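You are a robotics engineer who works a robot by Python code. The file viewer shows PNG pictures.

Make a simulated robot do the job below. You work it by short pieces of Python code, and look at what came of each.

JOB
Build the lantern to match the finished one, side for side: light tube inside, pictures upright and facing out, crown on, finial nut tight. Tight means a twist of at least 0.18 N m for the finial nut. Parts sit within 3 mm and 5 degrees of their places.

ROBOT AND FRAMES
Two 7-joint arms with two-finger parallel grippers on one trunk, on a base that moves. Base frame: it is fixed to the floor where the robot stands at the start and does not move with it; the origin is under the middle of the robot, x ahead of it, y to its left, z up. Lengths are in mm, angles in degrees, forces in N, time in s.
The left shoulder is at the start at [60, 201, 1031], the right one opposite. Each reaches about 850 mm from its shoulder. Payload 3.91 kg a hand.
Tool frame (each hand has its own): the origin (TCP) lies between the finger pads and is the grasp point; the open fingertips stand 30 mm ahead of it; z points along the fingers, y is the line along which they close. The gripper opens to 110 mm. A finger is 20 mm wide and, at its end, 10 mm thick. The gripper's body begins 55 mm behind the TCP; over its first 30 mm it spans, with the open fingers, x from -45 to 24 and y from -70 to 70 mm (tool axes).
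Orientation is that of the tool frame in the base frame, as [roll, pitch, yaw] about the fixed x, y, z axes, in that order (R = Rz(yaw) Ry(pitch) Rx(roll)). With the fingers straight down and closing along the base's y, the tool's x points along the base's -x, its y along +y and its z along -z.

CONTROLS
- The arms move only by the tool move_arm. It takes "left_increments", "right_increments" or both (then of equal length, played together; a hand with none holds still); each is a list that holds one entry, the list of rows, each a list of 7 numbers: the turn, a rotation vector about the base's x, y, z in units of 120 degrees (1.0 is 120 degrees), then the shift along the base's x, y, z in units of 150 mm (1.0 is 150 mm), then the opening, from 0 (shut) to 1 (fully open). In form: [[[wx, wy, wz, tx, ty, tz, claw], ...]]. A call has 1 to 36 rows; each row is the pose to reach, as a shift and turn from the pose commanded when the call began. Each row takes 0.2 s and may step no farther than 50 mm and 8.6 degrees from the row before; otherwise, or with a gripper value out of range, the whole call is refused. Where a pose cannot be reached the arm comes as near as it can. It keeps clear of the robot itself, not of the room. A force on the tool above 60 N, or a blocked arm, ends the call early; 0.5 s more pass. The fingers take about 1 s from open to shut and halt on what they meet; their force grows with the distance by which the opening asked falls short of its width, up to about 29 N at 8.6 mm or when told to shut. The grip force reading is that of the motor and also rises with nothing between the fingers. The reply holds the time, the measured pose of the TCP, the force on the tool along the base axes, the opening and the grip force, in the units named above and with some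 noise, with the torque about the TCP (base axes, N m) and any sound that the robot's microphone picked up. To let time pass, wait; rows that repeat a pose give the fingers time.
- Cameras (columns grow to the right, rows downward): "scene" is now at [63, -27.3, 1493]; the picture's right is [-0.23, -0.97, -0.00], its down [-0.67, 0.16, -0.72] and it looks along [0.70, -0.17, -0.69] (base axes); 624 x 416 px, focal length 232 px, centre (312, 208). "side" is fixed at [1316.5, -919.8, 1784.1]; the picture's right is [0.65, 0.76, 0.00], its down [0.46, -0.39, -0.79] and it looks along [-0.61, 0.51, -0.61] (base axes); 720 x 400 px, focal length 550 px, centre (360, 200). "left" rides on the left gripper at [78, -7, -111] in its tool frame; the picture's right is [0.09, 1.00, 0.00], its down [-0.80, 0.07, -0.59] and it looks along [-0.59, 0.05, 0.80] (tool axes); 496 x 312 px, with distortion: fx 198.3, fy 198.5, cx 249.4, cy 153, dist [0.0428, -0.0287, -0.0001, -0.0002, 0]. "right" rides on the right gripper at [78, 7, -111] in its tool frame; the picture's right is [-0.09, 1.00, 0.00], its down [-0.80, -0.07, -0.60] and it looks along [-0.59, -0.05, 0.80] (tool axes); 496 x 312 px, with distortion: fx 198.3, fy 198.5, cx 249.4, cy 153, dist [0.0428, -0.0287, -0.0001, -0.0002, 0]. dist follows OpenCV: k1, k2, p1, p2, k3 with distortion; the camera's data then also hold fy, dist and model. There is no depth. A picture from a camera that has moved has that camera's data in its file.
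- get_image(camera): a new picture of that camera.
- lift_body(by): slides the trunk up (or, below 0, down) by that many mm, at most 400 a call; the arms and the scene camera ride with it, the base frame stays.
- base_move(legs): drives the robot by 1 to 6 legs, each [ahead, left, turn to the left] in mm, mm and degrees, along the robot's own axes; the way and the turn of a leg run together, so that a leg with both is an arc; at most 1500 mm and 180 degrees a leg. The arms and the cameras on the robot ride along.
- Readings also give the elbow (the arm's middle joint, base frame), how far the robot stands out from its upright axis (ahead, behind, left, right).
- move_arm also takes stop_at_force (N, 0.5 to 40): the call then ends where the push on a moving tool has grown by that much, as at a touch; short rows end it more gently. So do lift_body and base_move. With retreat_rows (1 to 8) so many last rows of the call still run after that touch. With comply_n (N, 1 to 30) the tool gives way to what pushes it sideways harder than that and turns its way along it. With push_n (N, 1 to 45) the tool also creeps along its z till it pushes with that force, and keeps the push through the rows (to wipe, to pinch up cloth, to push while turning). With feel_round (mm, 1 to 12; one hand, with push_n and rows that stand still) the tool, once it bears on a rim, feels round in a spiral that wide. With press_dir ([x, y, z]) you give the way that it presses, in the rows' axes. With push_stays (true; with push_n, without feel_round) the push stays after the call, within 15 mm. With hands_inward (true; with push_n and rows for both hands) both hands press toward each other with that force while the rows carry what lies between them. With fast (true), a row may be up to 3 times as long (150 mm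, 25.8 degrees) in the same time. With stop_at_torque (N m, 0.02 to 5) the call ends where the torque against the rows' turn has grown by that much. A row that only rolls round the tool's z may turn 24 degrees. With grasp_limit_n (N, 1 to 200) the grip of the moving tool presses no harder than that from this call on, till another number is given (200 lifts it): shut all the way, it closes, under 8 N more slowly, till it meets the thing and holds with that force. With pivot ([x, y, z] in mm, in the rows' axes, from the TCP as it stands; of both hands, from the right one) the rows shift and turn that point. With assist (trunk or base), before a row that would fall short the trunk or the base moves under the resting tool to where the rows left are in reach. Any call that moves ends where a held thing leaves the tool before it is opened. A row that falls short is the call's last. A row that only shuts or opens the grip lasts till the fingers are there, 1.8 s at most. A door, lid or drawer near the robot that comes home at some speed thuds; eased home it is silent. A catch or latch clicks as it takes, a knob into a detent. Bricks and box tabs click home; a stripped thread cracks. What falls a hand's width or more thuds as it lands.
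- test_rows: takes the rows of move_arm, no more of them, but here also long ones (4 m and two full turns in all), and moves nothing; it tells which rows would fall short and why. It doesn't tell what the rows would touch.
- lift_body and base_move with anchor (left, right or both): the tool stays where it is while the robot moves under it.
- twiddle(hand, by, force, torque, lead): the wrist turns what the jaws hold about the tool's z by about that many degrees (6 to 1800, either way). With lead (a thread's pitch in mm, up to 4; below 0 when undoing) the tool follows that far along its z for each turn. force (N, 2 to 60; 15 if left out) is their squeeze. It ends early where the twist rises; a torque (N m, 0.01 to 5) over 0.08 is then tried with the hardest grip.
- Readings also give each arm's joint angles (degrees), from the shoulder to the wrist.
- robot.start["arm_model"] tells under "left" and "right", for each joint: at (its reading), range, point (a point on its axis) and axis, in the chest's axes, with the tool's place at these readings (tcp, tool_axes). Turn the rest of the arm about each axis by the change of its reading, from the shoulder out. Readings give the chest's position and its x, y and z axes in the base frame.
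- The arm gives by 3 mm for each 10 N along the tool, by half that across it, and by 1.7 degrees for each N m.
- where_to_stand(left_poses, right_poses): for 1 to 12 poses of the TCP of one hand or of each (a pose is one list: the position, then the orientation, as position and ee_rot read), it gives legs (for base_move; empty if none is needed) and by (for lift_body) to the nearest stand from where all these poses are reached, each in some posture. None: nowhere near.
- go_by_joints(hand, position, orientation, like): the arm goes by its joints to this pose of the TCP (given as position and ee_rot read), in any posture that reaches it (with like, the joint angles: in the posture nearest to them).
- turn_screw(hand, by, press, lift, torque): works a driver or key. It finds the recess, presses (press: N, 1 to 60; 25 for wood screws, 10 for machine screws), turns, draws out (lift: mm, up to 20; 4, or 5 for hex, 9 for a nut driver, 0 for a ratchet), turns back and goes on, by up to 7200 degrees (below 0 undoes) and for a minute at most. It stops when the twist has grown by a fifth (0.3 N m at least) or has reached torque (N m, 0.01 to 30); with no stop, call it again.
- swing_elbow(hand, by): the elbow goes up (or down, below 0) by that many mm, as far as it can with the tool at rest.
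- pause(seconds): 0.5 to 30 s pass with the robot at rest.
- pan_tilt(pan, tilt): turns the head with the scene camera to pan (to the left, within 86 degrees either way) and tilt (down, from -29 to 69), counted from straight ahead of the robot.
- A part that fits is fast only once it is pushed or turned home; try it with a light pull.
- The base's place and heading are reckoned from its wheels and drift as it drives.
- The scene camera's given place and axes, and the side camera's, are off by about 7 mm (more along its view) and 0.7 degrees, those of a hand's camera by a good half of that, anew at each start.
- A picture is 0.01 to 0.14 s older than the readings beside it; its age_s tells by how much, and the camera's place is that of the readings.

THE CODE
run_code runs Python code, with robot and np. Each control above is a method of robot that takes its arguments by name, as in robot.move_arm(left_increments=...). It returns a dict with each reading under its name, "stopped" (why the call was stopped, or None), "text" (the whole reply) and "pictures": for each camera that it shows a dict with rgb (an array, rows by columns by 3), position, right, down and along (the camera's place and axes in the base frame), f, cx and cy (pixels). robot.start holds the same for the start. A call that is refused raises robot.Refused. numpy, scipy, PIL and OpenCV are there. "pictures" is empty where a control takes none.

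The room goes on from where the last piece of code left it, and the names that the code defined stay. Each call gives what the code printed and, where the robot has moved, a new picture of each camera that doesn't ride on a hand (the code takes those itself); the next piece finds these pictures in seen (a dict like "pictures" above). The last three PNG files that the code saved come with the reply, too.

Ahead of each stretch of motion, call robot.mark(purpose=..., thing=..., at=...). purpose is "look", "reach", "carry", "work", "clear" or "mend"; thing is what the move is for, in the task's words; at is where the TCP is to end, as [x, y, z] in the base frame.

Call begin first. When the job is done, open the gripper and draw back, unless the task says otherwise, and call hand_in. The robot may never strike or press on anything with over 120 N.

Request:
begin()

```text
The code runs in /workdir/runs/start0.
time: 0.0
left_position: [304.5, 53.6, 1205.9]
left_ee_rot: [179.9, -0.1, -179.9]
left_contact_force: [0.3, -0.3, 0.1]
left_ft_torque: [0.0, 0.0, 0.01]
left_width: 110.0
left_grip_force: 0.0
left_joint angles: [-50.1, 7.5, -2.5, 87.3, -13.3, 99.7, 47.0]
left_elbow: [85.2, 288.1, 1357.6]
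right_position: [247.7, -538.9, 1146.7]
right_ee_rot: [180.0, -0.1, -179.9]
right_contact_force: [0.7, 0.0, -0.8]
right_ft_torque: [0.03, -0.04, 0.0]
right_width: 109.9
right_grip_force: 0.1
right_joint angles: [43.3, -5.2, -4.0, 80.0, -13.8, 89.8, -49.2]
right_elbow: [38.1, -295.8, 1352.8]
trunk travel left (down, up): [-475.0, 115.0]
robot x, y, heading: [-0.7, -0.2, 0.0]
stands out: [357.0, 287.0, 356.0, 609.0]
chest position: [5.6, -4.6, 1031.4]
chest axes: [[1.0, -0.0002, -0.0046], [0.0002, 1.0, 0.0044], [0.0046, -0.0044, 1.0]]
head pan, tilt: [-13.5, 43.6]
at 0 s; pictures: scene, side
```

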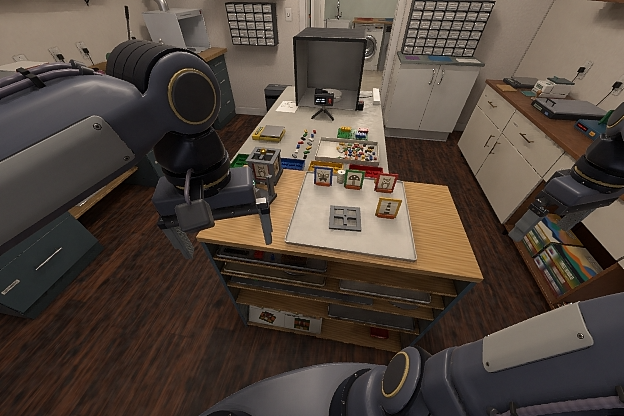

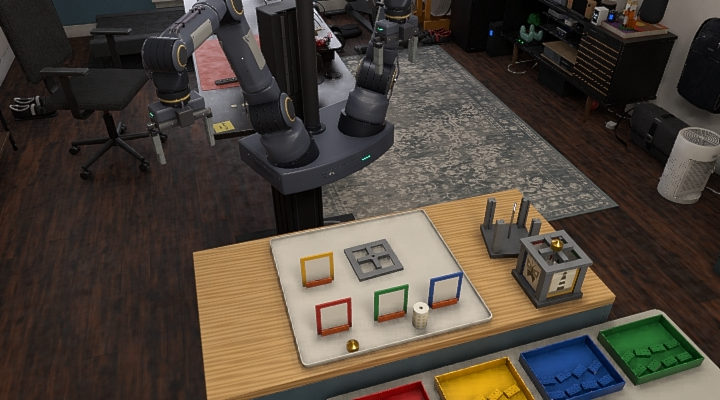

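```python
import numpy as np, cv2, json
from PIL import Image
print(robot.start.keys())
for k,v in robot.start['pictures'].items():
    print(k,{a:b for a,b in v.items() if a!='rgb'})
print(robot.start['arm_model'])
def up(p,box,s,name):
    im=Image.fromarray(p['rgb']).crop(box)
    im=im.resize((im.width*s,im.height*s),Image.LANCZOS); im.save(name)
P=robot.start['pictures']
up(P['scene'],(230,130,430,270),6,'a.png')
up(P['side'],(270,180,620,380),4,'b.png')
r=robot.get_image(camera='left')
print(r.keys())
pl=r['pictures']['left']
print({a:b for a,b in pl.items() if a!='rgb'})
up(pl,(0,0,496,312),2,'c.png')
```

```text
dict_keys(['stopped', 'text', 'time', 'left_position', 'left_ee_rot', 'left_contact_force', 'left_ft_torque', 'left_width', 'left_grip_force', 'left_joint angles', 'left_elbow', 'right_position', 'right_ee_rot', 'right_contact_force', 'right_ft_torque', 'right_width', 'right_grip_force', 'right_joint angles', 'right_elbow', 'trunk travel left (down, up)', 'robot x, y, heading', 'stands out', 'chest position', 'chest axes', 'head pan, tilt', 'pictures', 'arm_model'])
scene {'position': array([  63. ,  -27.3, 1493. ]), 'right': array([-0.2343, -0.9722, -0.0032]), 'down': array([-0.6735,  0.1647, -0.7206]), 'along': array([ 0.7011, -0.1667, -0.6933]), 'f': 232.4, 'cx': 312.0, 'cy': 208.0, 'age_s': 0.022}
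right {'position': array([ 172.1, -532. , 1256.6]), 'right': array([8.780e-02, 9.961e-01, 9.000e-04]), 'down': array([ 0.8015, -0.0712,  0.5937]), 'along': array([ 0.5914, -0.0514, -0.8047]), 'f': 198.3, 'cx': 249.4, 'cy': 153.0, 'fy': 198.5, 'dist': array([ 0.0428, -0.0287, -0.0001, -0.0002,  0.    ]), 'model': 'radial', 'age_s': 0.036}
left {'position': array([ 227.2,   46.5, 1316.9]), 'right': array([-0.0891,  0.996 ,  0.0018]), 'down': array([0.8012, 0.0706, 0.5943]), 'along': array([ 0.5917,  0.0545, -0.8043]), 'f': 198.3, 'cx': 249.4, 'cy': 153.0, 'fy': 198.5, 'dist': array([ 0.0428, -0.0287, -0.0001, -0.0002,  0.    ]), 'model': 'radial', 'age_s': 0.026}
side {'position': array([1316.5, -919.8, 1784.1]), 'right': array([0.646 , 0.7633, 0.    ]), 'down': array([ 0.4632, -0.392 , -0.7949]), 'along': array([-0.6067,  0.5135, -0.6068]), 'f': 549.5, 'cx': 360.0, 'cy': 200.0, 'age_s': 0.033}
{'left': {'at': [-50.12, 7.45, -2.52, 87.34, -13.27, 99.74, 46.96], 'range': [[-129.0, 129.0], [-84.0, 118.0], [-147.0, 147.0], [2.0, 152.0], [-164.0, 164.0], [-115.0, 115.0], [-172.0, 172.0]], 'point': [[55.9, 150.1, -151.9], [55.2, 205.9, -0.9], [63.2, 231.4, 96.9], [81.8, 290.7, 325.2], [148.9, 218.9, 343.2], [291.3, 66.4, 381.5], [291.8, 65.8, 311.5]], 'axis': [[-0.0043, 0.347, 0.9379], [0.7684, 0.6014, -0.219], [-0.0787, -0.2508, -0.9649], [0.7397, 0.6342, -0.2252], [-0.6713, 0.719, -0.1803], [0.7309, 0.6825, 0.0007], [-0.0081, 0.0077, 1.0]], 'slides': [False, False, False, False, False, False, False], 'tcp': [292.9, 64.8, 176.5], 'tool_axes': [[-1.0, -0.0001, -0.0081], [0.0, 1.0, -0.0077], [0.0081, -0.0077, -1.0]]}, 'right': {'at': [43.32, -5.16, -4.01, 80.0, -13.76, 89.82, -49.21], 'range': [[-129.0, 129.0], [-84.0, 118.0], [-147.0, 147.0], [2.0, 152.0], [-164.0, 164.0], [-115.0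, 115.0], [-172.0, 172.0]], 'point': [[55.9, -142.4, -150.6], [55.2, -196.9, 0.8], [48.2, -225.2, 98.0], [31.6, -291.3, 324.5], [96.9, -366.9, 325.3], [235.4, -527.5, 327.1], [236.0, -528.1, 257.1]], 'axis': [[0.0044, 0.3388, -0.9409], [0.685, 0.6845, 0.2496], [-0.0698, -0.2794, 0.9577], [0.734, 0.6358, 0.239], [0.6532, -0.7571, 0.0081], [0.7572, 0.6532, 0.0012], [0.0083, -0.0078, -0.9999]], 'slides': [False, False, False, False, False, False, False], 'tcp': [237.1, -529.1, 122.1], 'tool_axes': [[-1.0, 0.0, -0.0083], [0.0001, 1.0, -0.0078], [0.0083, -0.0078, -0.9999]]}}
dict_keys(['stopped', 'text', 'taken', 'pictures'])
{'position': array([ 227.2,   46.5, 1316.9]), 'right': array([-0.0891,  0.996 ,  0.0018]), 'down': array([0.8012, 0.0706, 0.5943]), 'along': array([ 0.5917,  0.0545, -0.8043]), 'f': 198.3, 'cx': 249.4, 'cy': 153.0, 'fy': 198.5, 'dist': array([ 0.0428, -0.0287, -0.0001, -0.0002,  0.    ]), 'model': 'radial', 'age_s': 0.026}
at 0 s; pictures: a.png, b.png, c.png
```

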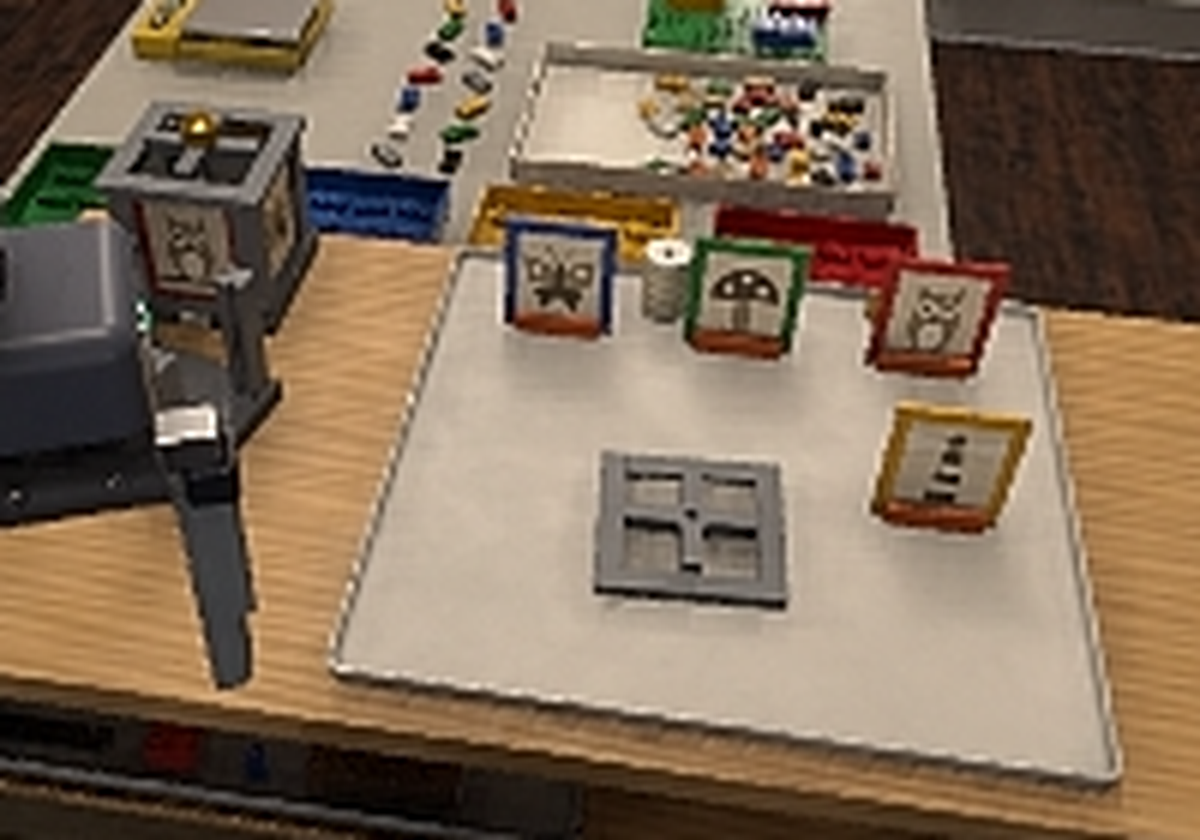

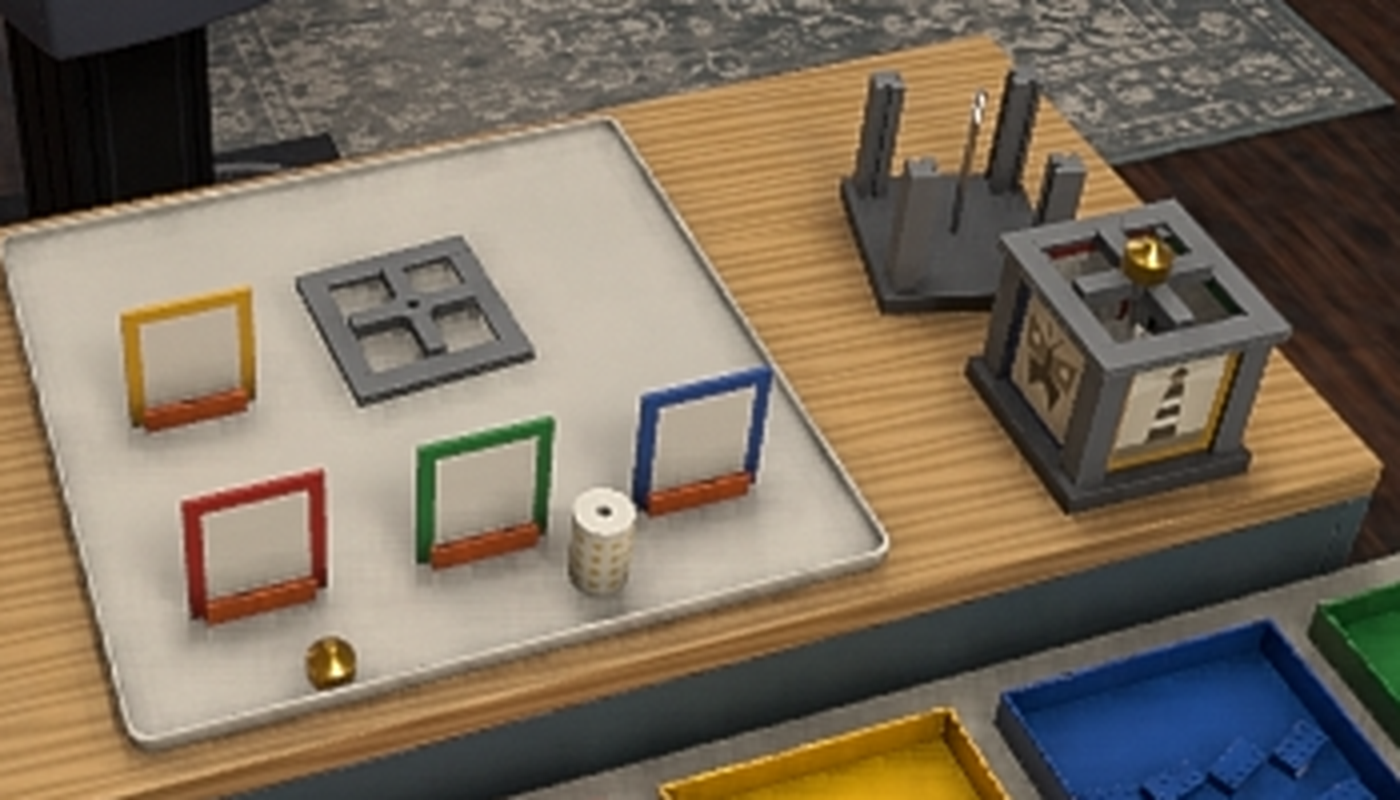

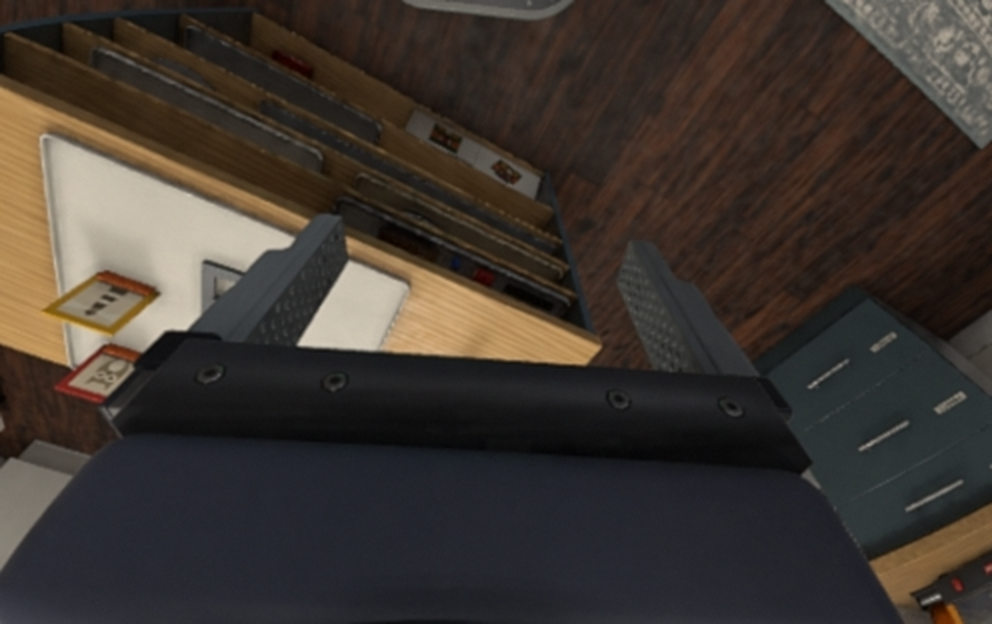

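```python
from scipy.spatial.transform import Rotation as Rot
def grab(cam,n=1):
    ps=[robot.get_image(camera=cam)['pictures'][cam] for i in range(n)]
    p=dict(ps[-1]); p['rgb']=np.clip(np.mean([q['rgb'].astype(float) for q in ps],0)+.5,0,255).astype(np.uint8)
    return p
def KD(p):
    K=np.array([[p['f'],0,p['cx']],[0,p.get('fy',p['f']),p['cy']],[0,0,1.]])
    D=np.array(p.get('dist',np.zeros(5)),float)
    return K,D
def Rc(p):
    M=np.array([p['right'],p['down'],p['along']],float).T
    U,_,Vt=np.linalg.svd(M); return U@Vt
def ray(p,uv):
    K,D=KD(p)
    n=cv2.undistortPoints(np.array([[uv]],float),K,D)[0,0]
    d=Rc(p)@np.array([n[0],n[1],1.]); return np.array(p['position'],float),d/np.linalg.norm(d)
def proj(p,X):
    K,D=KD(p); X=np.atleast_2d(np.array(X,float))
    Y=(X-p['position'])@Rc(p)
    return cv2.projectPoints(Y,np.zeros(3),np.zeros(3),K,D)[0][:,0]
def onz(p,uv,z):
    o,d=ray(p,uv); return o+d*(z-o[2])/d[2]
def tri(*pairs):
    A=np.zeros((3,3));b=np.zeros(3);rs=[]
    for p,uv in pairs:
        o,d=ray(p,uv);M=np.eye(3)-np.outer(d,d);A+=M;b+=M@o;rs.append((o,M))
    X=np.linalg.solve(A,b)
    return X,[np.linalg.norm(M@(X-o)) for o,M in rs]
np.set_printoptions(precision=1,suppress=True)
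sc0=grab('scene',8); sd0=grab('side',8)
A=lambda x,y:(230+x/6-.5,130+y/6-.5)
B=lambda x,y:(270+x/4-.5,180+y/4-.5)
pts={'crown':((690,513),(412,303)),'tube':((668,252),(604,512)),'refnut':((199,122),(1148,250)),
'blueTL':((505,220),(771,367)),'blueTR':((618,228),(640,395)),
'greenTL':((694,238),(554,419)),'greenTR':((811,248),(417,447)),
'redTL':((888,258),(324,471)),'redTR':((1010,266),(183,502)),
'yelTL':((897,404),(250,287)),'yelTR':((1031,420),(122,314)),
'cr1':((603,452),(535,350)),'cr2':((780,462),(362,398)),'cr3':((787,598),(297,277)),'cr4':((595,588),(464,236)),
'trayNL':((333,668),(612,118)),'trayNR':((1118,778),(3,243)),'trayFL':((460,254),(888,545)),'trayFR':((1038,310),(140,745)),
'ref1':((97,183),(1172,200)),'ref2':((255,197),(1001,238)),'ref3':((303,118),(1112,365)),'ref4':((155,104),(1290,328))}
for k,(a,b) in pts.items():
    X,e=tri((sc0,A(*a)),(sd0,B(*b))); print(k,X,np.round(e,1))
up(sd0,(470,185,600,315),8,'a.png')
up(sc0,(235,138,305,218),12,'b.png')
up(sd0,(290,230,480,360),6,'c.png')
```

```text
crown [ 607.5 -279.   890.7] [1.5 1.5]
tube [ 817.7 -333.2  928.4] [2. 2.]
refnut [ 921.8  -33.1 1009.4] [6.2 6.2]
blueTL [ 826.1 -219.4  966.5] [3.4 3.4]
blueTR [ 797.2 -288.9  968.3] [2.9 2.9]
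greenTL [ 778.9 -334.4  965.9] [1.5 1.5]
greenTR [ 748.9 -402.8  967.5] [0.3 0.3]
redTL [ 729.5 -447.9  965.5] [0.1 0.1]
redTR [ 701.  -516.4  967.7] [2.1 2.1]
yelTL [ 597.6 -392.2  963.6] [0.3 0.3]
yelTR [ 568.2 -459.   963. ] [1.9 1.9]
cr1 [ 678.3 -245.9  884.1] [1.5 1.5]
cr2 [ 643.  -350.2  885.2] [0.3 0.3]
cr3 [ 537.9 -312.7  882.4] [0.2 0.2]
cr4 [ 573.6 -208.2  879.9] [0.1 0.1]
trayNL [550.1 -52.  880.1] [1.5 1.5]
trayNR [ 388.3 -431.3  877.2] [3.9 3.9]
trayFL [ 906.5 -204.8  886.7] [3.4 3.4]
trayFR [ 748.7 -585.   885.1] [3.9 3.9]
ref1 [895.2  38.5 988.4] [7. 7.]
ref2 [853.8 -61.4 988.5] [7.2 7.2]
ref3 [ 950.6 -103.4  988.8] [3.8 3.8]
ref4 [993.9  -4.5 987.6] [6.1 6.1]
at 0 s; pictures: a.png, b.png, c.png
```

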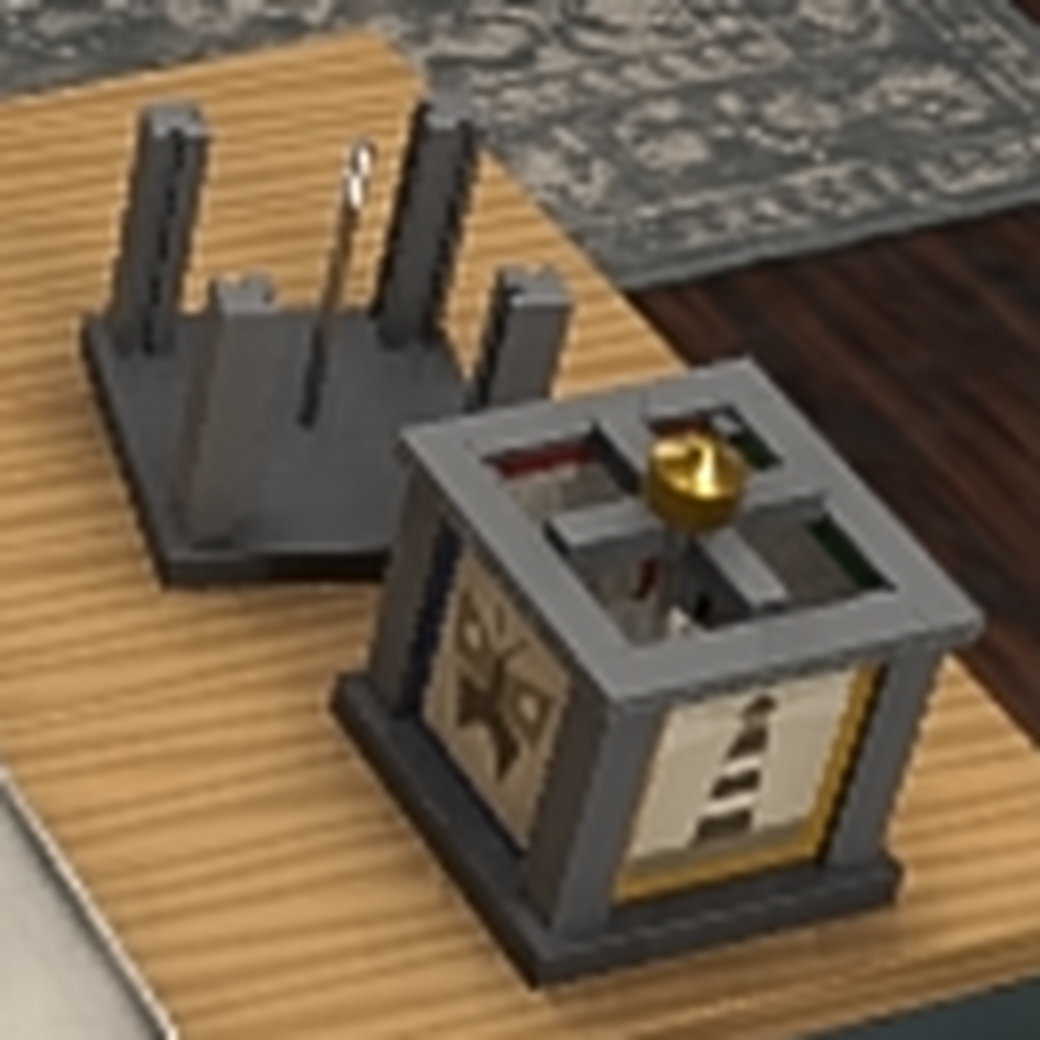

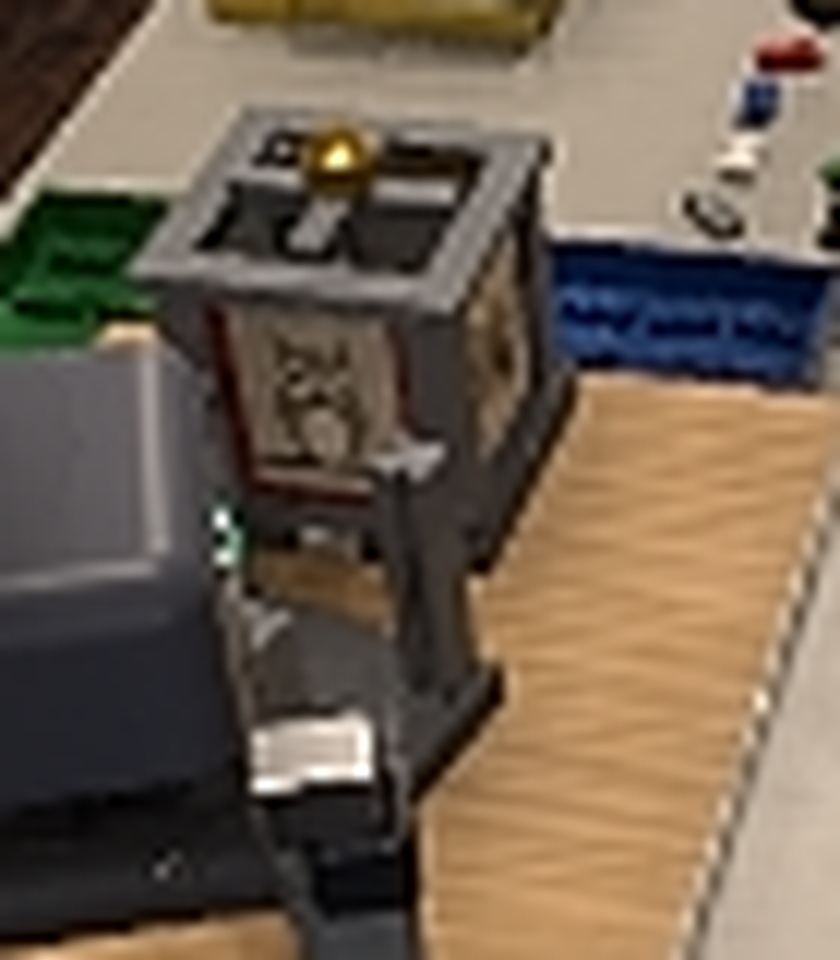

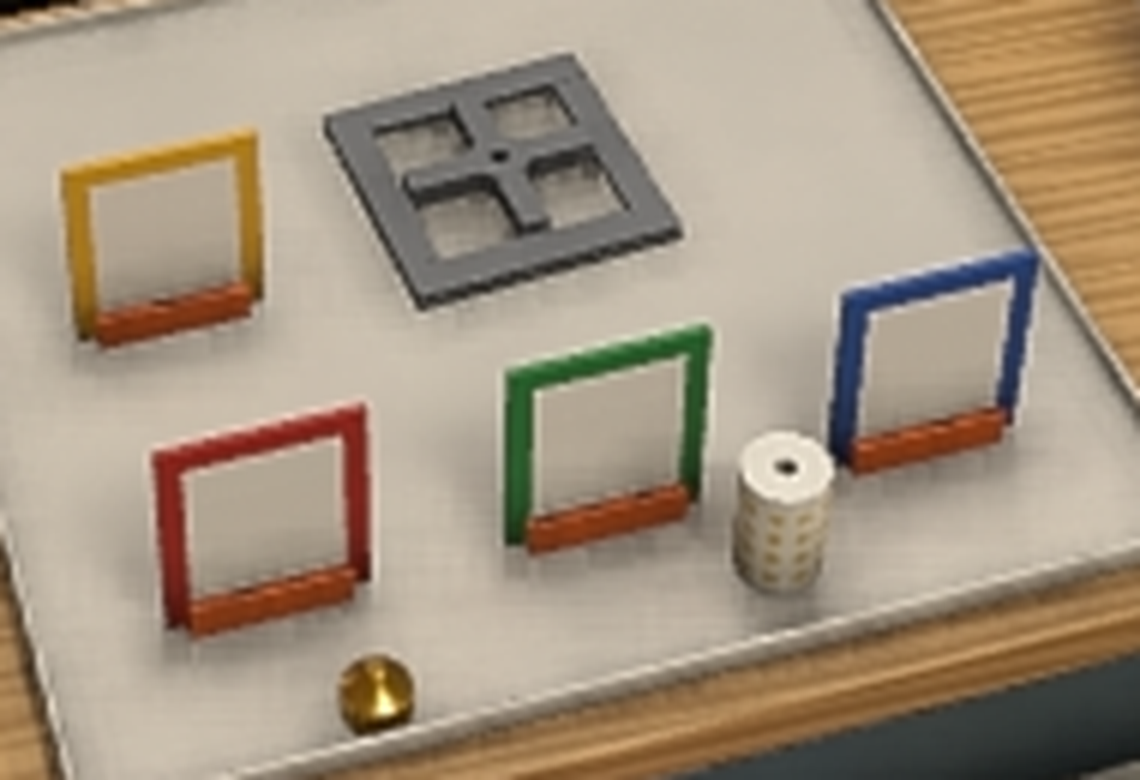

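```python
C=lambda x,y:(470+x/8-.5,185+y/8-.5)
Dd=lambda x,y:(290+x/6-.5,230+y/6-.5)
th=np.radians(-23); nu=np.array([np.cos(th),np.sin(th)]); nv=np.array([-np.sin(th),np.cos(th)])
def uv(X): return np.array([X[:2]@nu,X[:2]@nv])
for k,(q,z) in {'rodfoot':(C(308,425),886),'p1':(C(172,118),976),'p2':(C(447,108),976),'p3':(C(535,285),976),'p4':(C(243,293),976),
   'b1':(C(80,318),886),'b2':(C(165,555),886),'nut':(Dd(377,700),885),'tabNL':(C(378,32),875),'tabNR':((193,252.5),875),'tabFL':(B(1383,465),875)}.items():
    X=onz(sd0,q,z); print(k,X,uv(X))
pr=grab('right',4); pl=grab('left',4)
for z in (100,200,300,400):
    print(z,onz(pl,(245,9),z),onz(pl,(280,3),z))
up(pr,(0,0,496,312),2,'a.png')
up(sd0,(180,80,440,260),4,'b.png')
up(sc0,(0,0,624,416),2,'c.png')
```

```text
rodfoot [771.8  20.5 886. ] [702.5 320.4]
p1 [711.7   8.8 976. ] [651.7 286.2]
p2 [762.5  76.6 976. ] [672.  368.5]
p3 [830.5  25.9 976. ] [754.4 348.3]
p4 [778.3 -41.5 976. ] [732.6 265.9]
b1 [692.8   6.7 886. ] [635.  276.9]
b2 [780.9 -59.6 886. ] [742.1 250.3]
nut [ 775.3 -481.8  885. ] [ 901.9 -140.6]
tabNL [650.8 219.3 875. ] [513.4 456.1]
tabNR [ 306.1 -594.8  875. ] [ 514.2 -427.9]
tabFL [1040.9   55.7  875. ] [936.4 458. ]
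100 [247.8  29.  100. ] [209.5 196.3 100. ]
200 [246.1  30.4 200. ] [211. 184. 200.]
300 [244.4  31.8 300. ] [212.4 171.7 300. ]
400 [242.7  33.3 400. ] [213.9 159.4 400. ]
at 0 s; pictures: a.png, b.png, c.png
```

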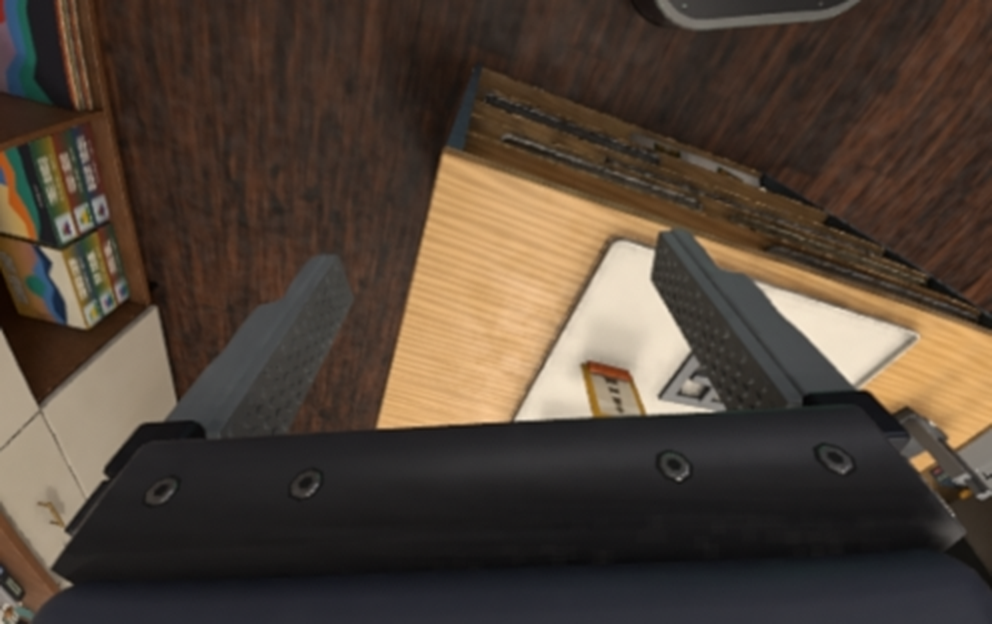

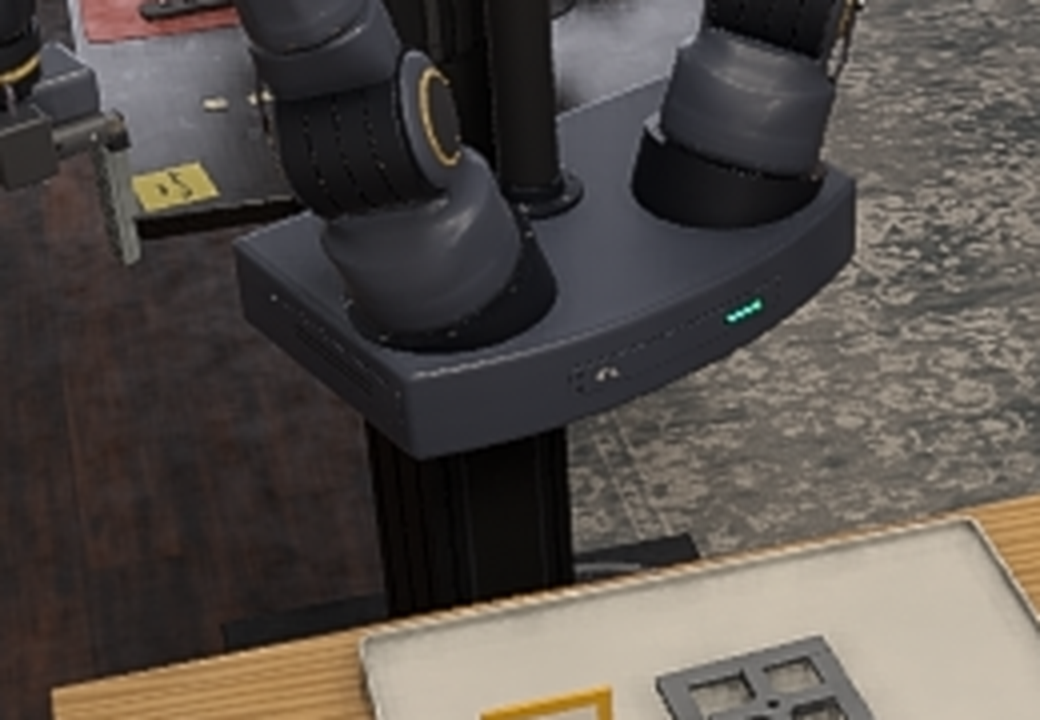

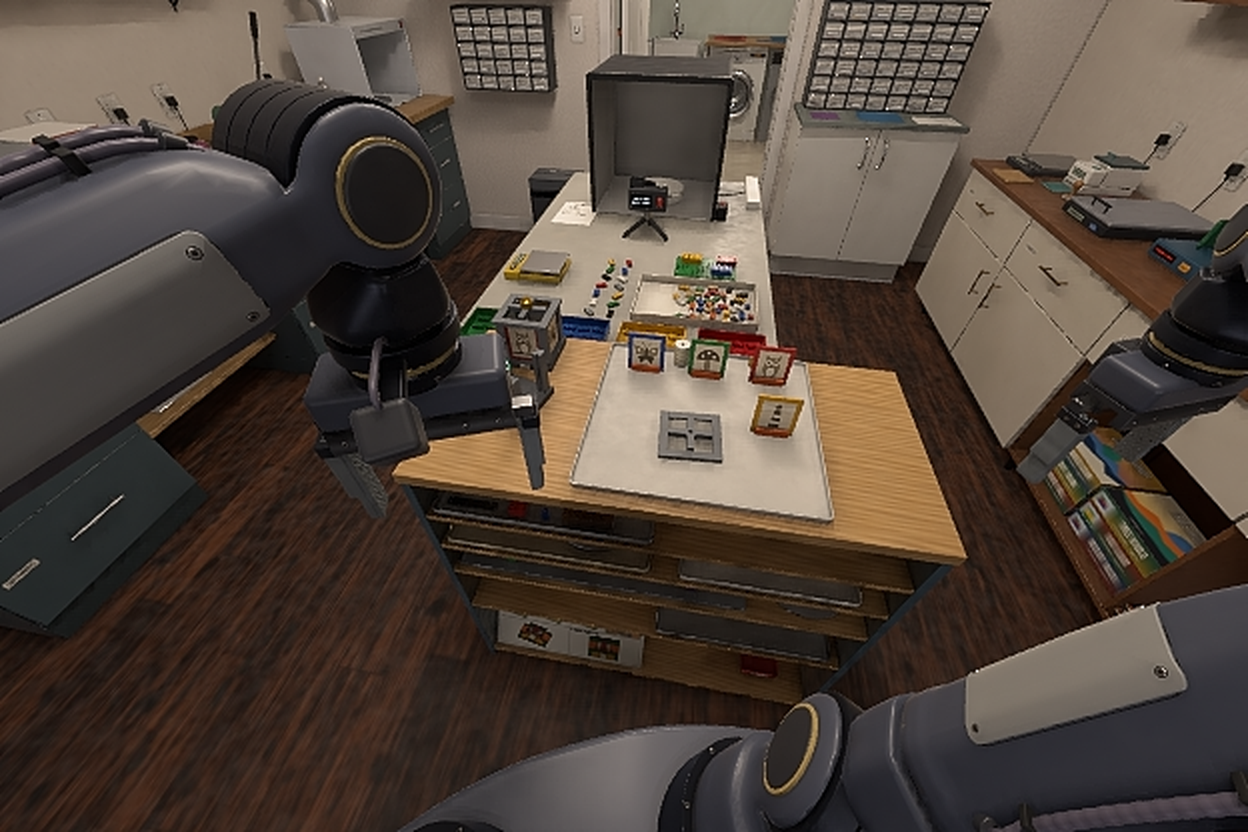

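```python
for q in [(316,0),(322,7),(335,13),(350,14.5),(400,11),(420,7),(430,0)]:
    for z in (50,300):
        X=onz(pr,q,z); print(q,z,X,uv(X))
for z in (990,1000,1010): print(z,onz(sd0,C(362,145),z))
Rt=Rot.from_euler('xyz',robot.start['right_ee_rot'],degrees=True).as_matrix()
print('cam in tool',Rt.T@(pr['position']-np.array(robot.start['right_position'])))
print((Rt.T@Rc(pr)).round(4).tolist())
r=robot.where_to_stand(right_poses=[[818,-333,950,180,0,157],[775,-482,905,180,0,157],[772,20,1100,180,0,143],[772,20,960,180,0,143],[805,-5,1080,180,0,233],[608,-279,900,180,0,157]])
print(r['text'])
```

```text
(316, 0) 50 [ 184.  -212.7   50. ] [ 252.5 -123.9]
(316, 0) 300 [ 181.5 -278.8  300. ] [ 276.1 -185.7]
(322, 7) 50 [ 213.9 -180.7   50. ] [267.5 -82.8]
(322, 7) 300 [ 205.2 -253.5  300. ] [ 288.  -153.2]
(335, 13) 50 [ 243.8 -113.9   50. ] [268.9  -9.6]
(335, 13) 300 [ 228.9 -200.6  300. ] [289.1 -95.2]
(350, 14.5) 50 [256.6 -39.1  50. ] [251.5  64.3]
(350, 14.5) 300 [ 239.1 -141.2  300. ] [275.2 -36.6]
(400, 11) 50 [262.2 203.8  50. ] [161.7 290. ]
(400, 11) 300 [243.5  51.3 300. ] [204.1 142.4]
(420, 7) 50 [251.8 297.9  50. ] [115.4 372.6]
(420, 7) 300 [235.3 126.  300. ] [167.4 207.9]
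(430, 0) 50 [225.  337.7  50. ] [ 75.2 398.8]
(430, 0) 300 [214.1 157.5 300. ] [135.5 228.6]
990 [766.9  25.2 990. ]
1000 [ 773.8   13.3 1000. ]
1010 [ 780.8    1.4 1010. ]
cam in tool [  75.8    7.  -109.8]
[[-0.0895, -0.8004, -0.5928], [0.996, -0.0726, -0.0524], [-0.0011, -0.5951, 0.8037]]
legs: [[225.0, 75.0, 0.0], [0.0, 0.0, 15.0]]
by: 100.0
at 0 s; pictures: scene, side
```

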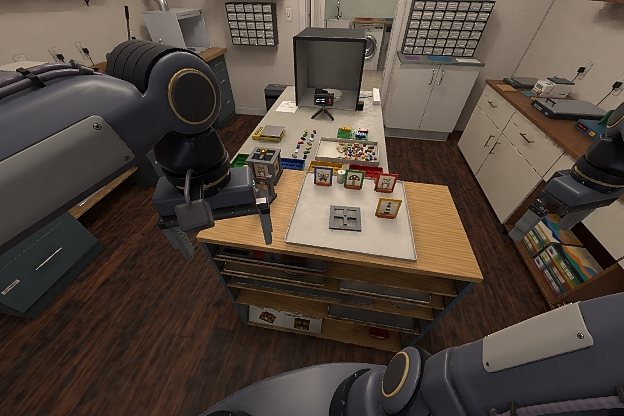

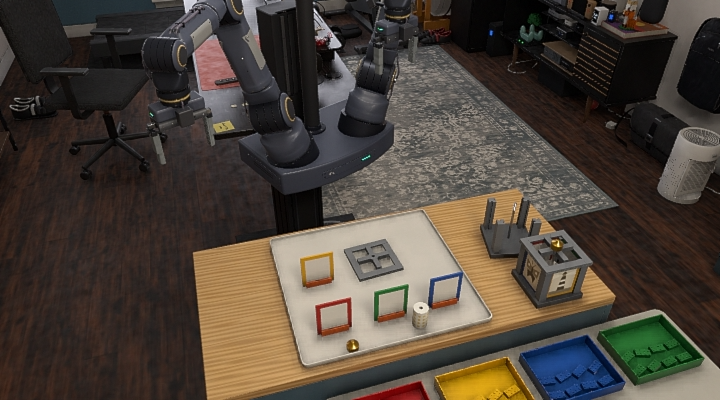

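```python
S=dict(robot.start)
def Rof(e): return Rot.from_euler('xyz',e,degrees=True)
def down(psi): return Rof([180,0,psi])
def row(p0,R0,p,R,w):
    return list((R*R0.inv()).as_rotvec(degrees=True)/120)+list((np.array(p,float)-p0)/150)+[float(np.clip(w/110,0,1))]
p0=np.array(S['right_position']);R0=Rof(S['right_ee_rot'])
for off in ([215,30,100],[225,30,80],[215,0,100]):
  print(off)
  for nm,p,psi in [('tube',[818,-333,945],157),('nut',[775,-482,905],157),('hi',[772,20,1100],143),('lo',[772,20,950],143),('yel',[805,-5,1090],233),('crown',[608,-279,900],157),('blue',[812,-254,1000],247)]:
    r=robot.test_rows(right_increments=[[row(p0,R0,np.array(p)-off,down(psi),50)]])
    print('  ',nm,r['text'][:300].replace('\n',' | '))
```

```text
[215, 30, 100]
   tube every row is in reach
   nut every row is in reach
   hi every row is in reach
   lo every row is in reach
   yel every row is in reach
   crown every row is in reach
   blue every row is in reach
[225, 30, 80]
   tube every row is in reach
   nut every row is in reach
   hi every row is in reach
   lo every row is in reach
   yel every row is in reach
   crown every row is in reach
   blue every row is in reach
[215, 0, 100]
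   tube every row is in reach
   nut every row is in reach
   hi every row is in reach
   lo every row is in reach
   yel every row is in reach
   crown every row is in reach
   blue every row is in reach
at 0 s; pictures: scene, side
```

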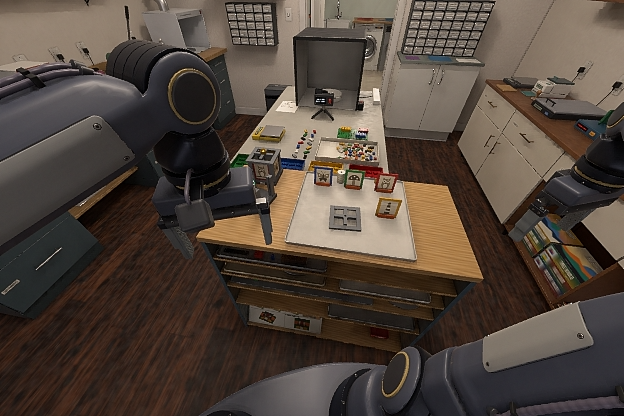

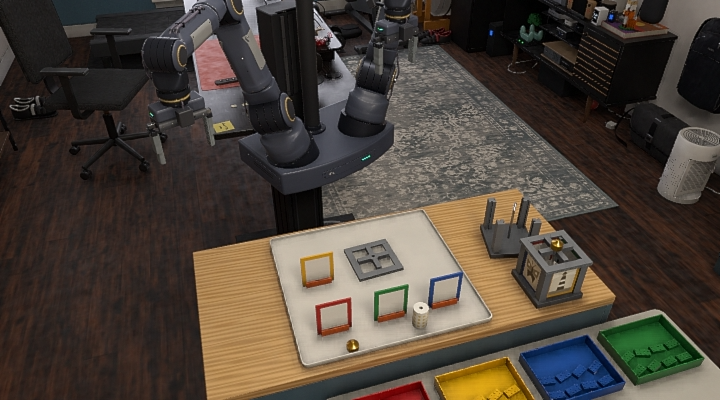

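```python
robot.mark(purpose='reach',thing='light tube',at=[463,-514,1247])
r=robot.lift_body(by=100); print(r['stopped'])
r=robot.base_move(legs=[[215,25,0]]); print(r['text'])
S=r
```

```text
None
time: 3.8
left_position: [517.0, 76.2, 1304.8]
left_ee_rot: [179.9, -0.2, -179.9]
left_contact_force: [0.5, -0.3, 0.1]
left_ft_torque: [0.04, 0.02, -0.03]
left_width: 110.0
left_grip_force: 0.1
left_joint angles: [-49.7, 8.7, -2.3, 86.4, -13.3, 99.8, 46.8]
left_elbow: [303.8, 301.5, 1458.8]
right_position: [459.8, -515.5, 1245.2]
right_ee_rot: [180.0, -0.2, -179.9]
right_contact_force: [-0.9, 0.7, 1.1]
right_ft_torque: [0.01, -0.02, 0.01]
right_width: 109.9
right_grip_force: 0.1
right_joint angles: [42.9, -4.0, -4.4, 79.1, -13.7, 89.9, -49.2]
right_elbow: [255.5, -280.3, 1452.8]
trunk travel left (down, up): [-575.0, 15.0]
robot x, y, heading: [209.2, 25.5, 0.0]
stands out: [358.0, 287.0, 355.0, 609.0]
chest position: [213.2, 21.2, 1130.6]
chest axes: [[1.0, -0.0003, -0.0013], [0.0003, 1.0, 0.0008], [0.0013, -0.0008, 1.0]]
head pan, tilt: [-13.5, 43.6]
at 4 s; pictures: scene, side
```

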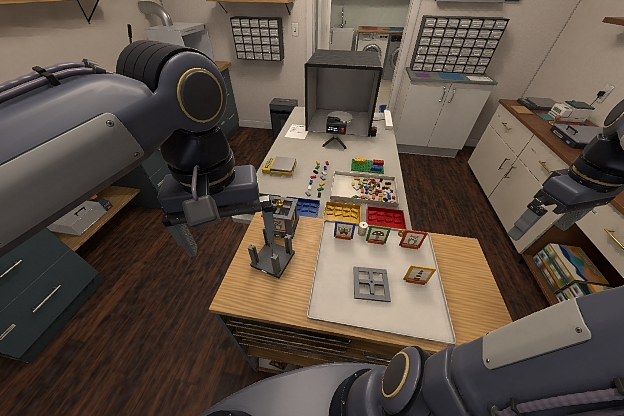

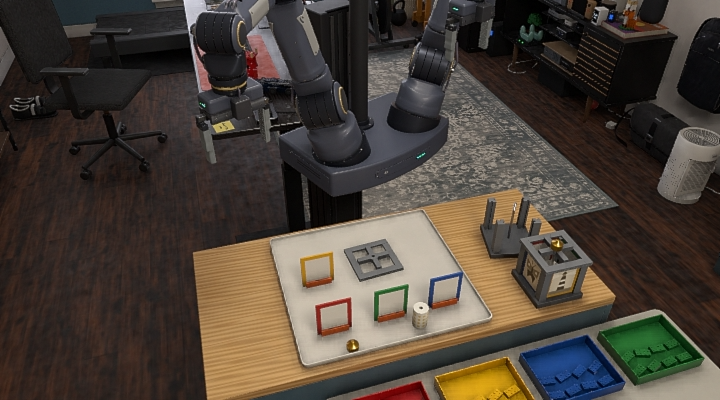

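```python
sc1=grab('scene',8); pl1=grab('left',6); pr1=grab('right',6); sd1=grab('side',6)
up(sc1,(235,185,315,285),10,'a.png')
up(pl1,(0,0,496,312),3,'b.png')
up(pr1,(0,0,496,312),3,'c.png')
VIEWS=[]  # right-hand views
VIEWS.append((pr1,np.array(S['right_position']),np.array(S['right_ee_rot'])))
```

```text
at 4 s; pictures: a.png, b.png, c.png
```

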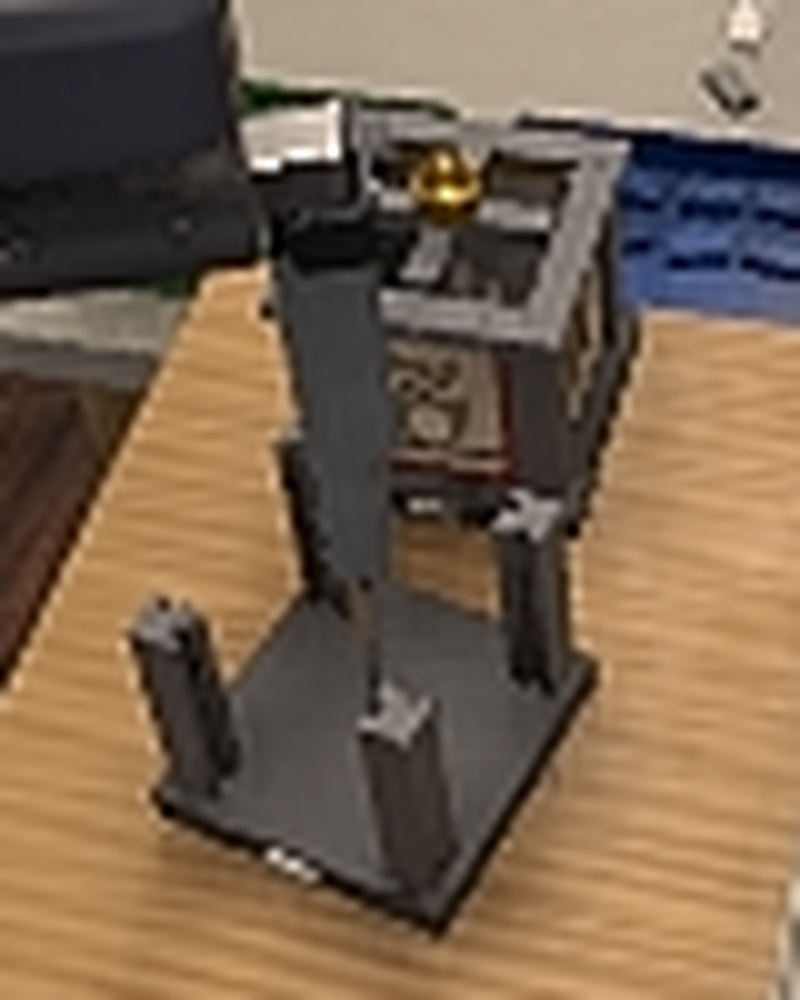

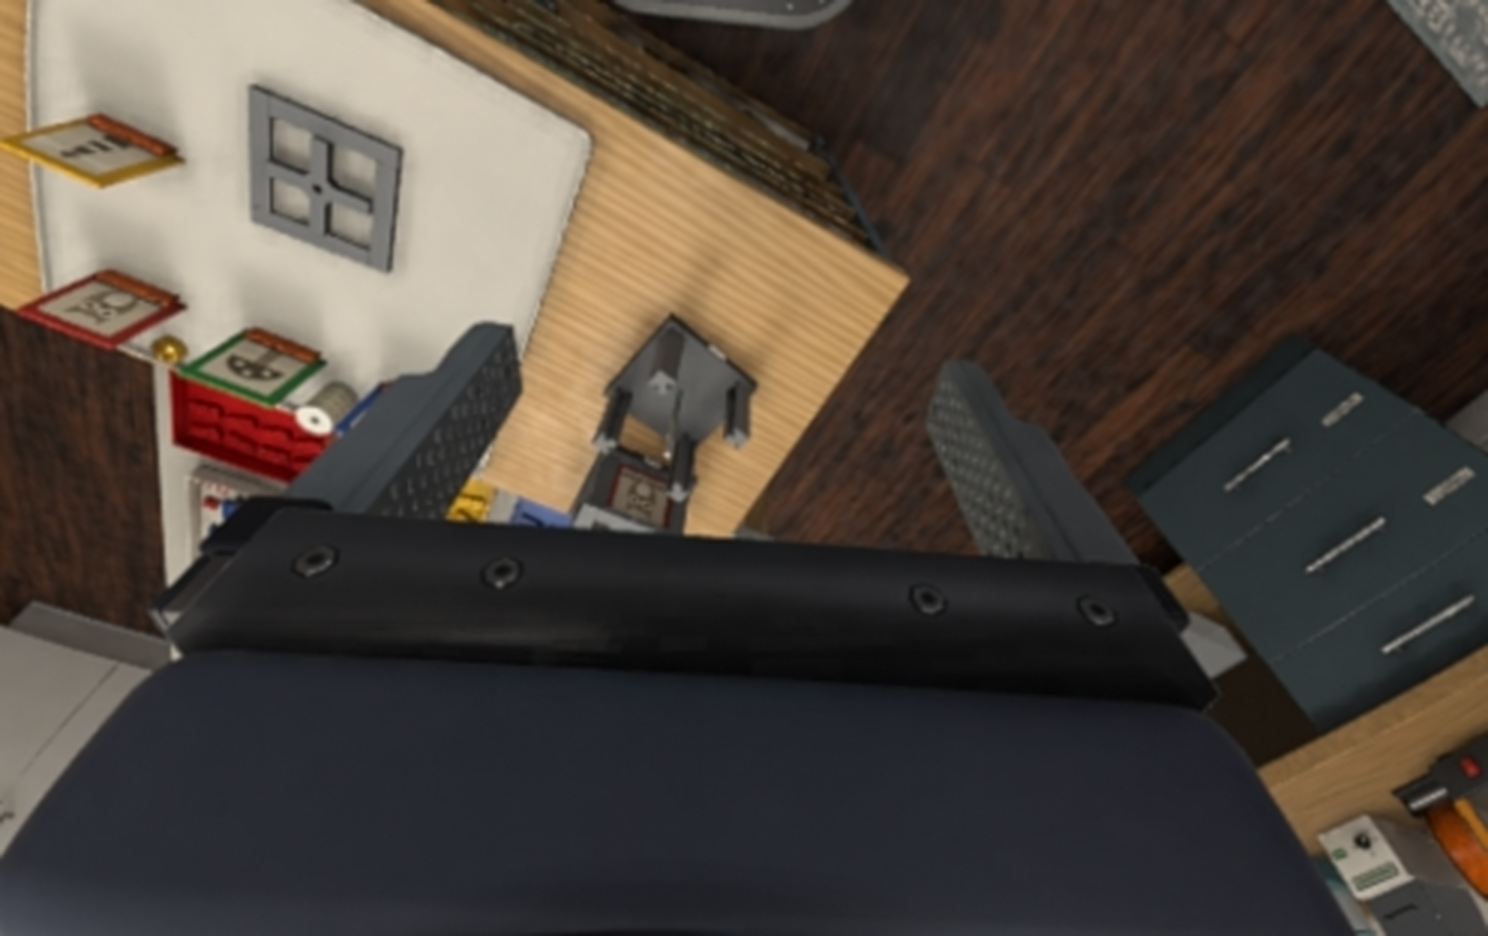

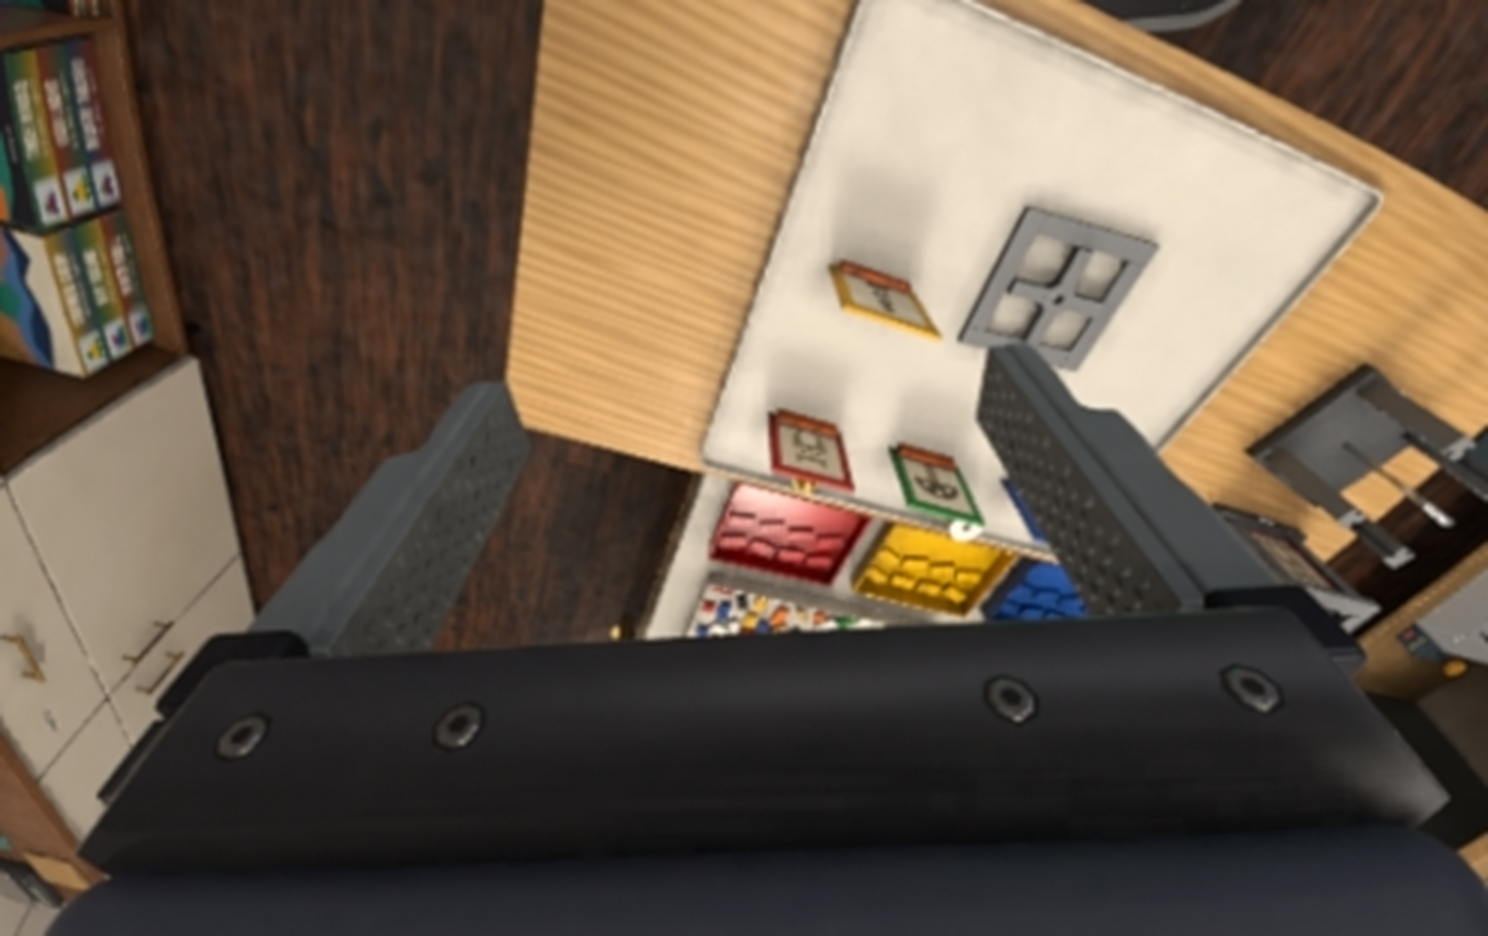

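```python
for h,p in (('right',pr1),('left',pl1)):
    Rt=Rof(S[h+'_ee_rot']).as_matrix()
    print(h,'cam in tool',(Rt.T@(p['position']-np.array(S[h+'_position']))).round(2).tolist(), (Rt.T@Rc(p)).round(4).tolist())
for i in range(3):
    r=robot.get_image(camera='right'); print(r['pictures']['right']['position'],r['pictures']['right']['along'].tolist(),r['text'])
def zoom(p,box,s,name=None,pts=None,grid=10,gain=1.0,lines=None):
    x0,y0,x1,y1=[int(v) for v in box]
    im=np.array(Image.fromarray(p['rgb']).crop((x0,y0,x1,y1)).resize(((x1-x0)*s,(y1-y0)*s),Image.BICUBIC))
    if gain!=1: im=(255*(im/255.)**(1/gain)).astype(np.uint8)
    im=np.ascontiguousarray(im)
    f=lambda q:(int(round(((q[0]-x0+.5)*s-.5)*16)),int(round(((q[1]-y0+.5)*s-.5)*16)))
    if grid:
        for x in range((x0//grid+1)*grid,x1,grid):
            X=int((x-x0+.5)*s); cv2.line(im,(X,0),(X,8),(0,255,255),1); cv2.putText(im,str(x),(X-12,20),0,.4,(0,255,255),1)
        for y in range((y0//grid+1)*grid,y1,grid):
            Y=int((y-y0+.5)*s); cv2.line(im,(0,Y),(8,Y),(0,255,255),1); cv2.putText(im,str(y),(10,Y+4),0,.4,(0,255,255),1)
    if pts is not None:
        for q in pts:
            if np.all(np.abs(q)<3000): cv2.circle(im,f(q),40,(255,0,255),1,cv2.LINE_AA,4)
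    if lines is not None:
        for a,b in lines:
            if np.all(np.abs(a)<3000) and np.all(np.abs(b)<3000): cv2.line(im,f(a),f(b),(0,255,255),1,cv2.LINE_AA,4)
    if name: Image.fromarray(im).save(name)
    return im
def side_by(ims,name):
    H=max(i.shape[0] for i in ims)
    Image.fromarray(np.hstack([np.pad(i,((0,H-i.shape[0]),(0,6),(0,0))) for i in ims])).save(name)
side_by([zoom(pr1,(125,115,185,175),11,gain=1.5),zoom(pr1,(318,105,378,165),11,gain=1.5)],'a.png')
side_by([zoom(pl1,(125,95,185,155),11,gain=1.5),zoom(pl1,(300,110,360,170),11,gain=1.5)],'b.png')
```

```text
right cam in tool [77.28, 5.83, -110.53] [[-0.0898, -0.8011, -0.5918], [0.996, -0.0736, -0.0515], [-0.0023, -0.594, 0.8045]]
left cam in tool [78.3, -6.27, -110.14] [[0.0856, -0.8012, -0.5922], [0.9963, 0.0687, 0.051], [-0.0001, -0.5944, 0.8042]]
[ 382.9 -509.8 1356. ] [0.589, -0.0505, -0.8065] taken
[ 382.9 -509.8 1356. ] [0.589, -0.0505, -0.8065] taken
[ 382.9 -509.8 1356. ] [0.589, -0.0505, -0.8065] taken
at 4 s; pictures: a.png, b.png
```

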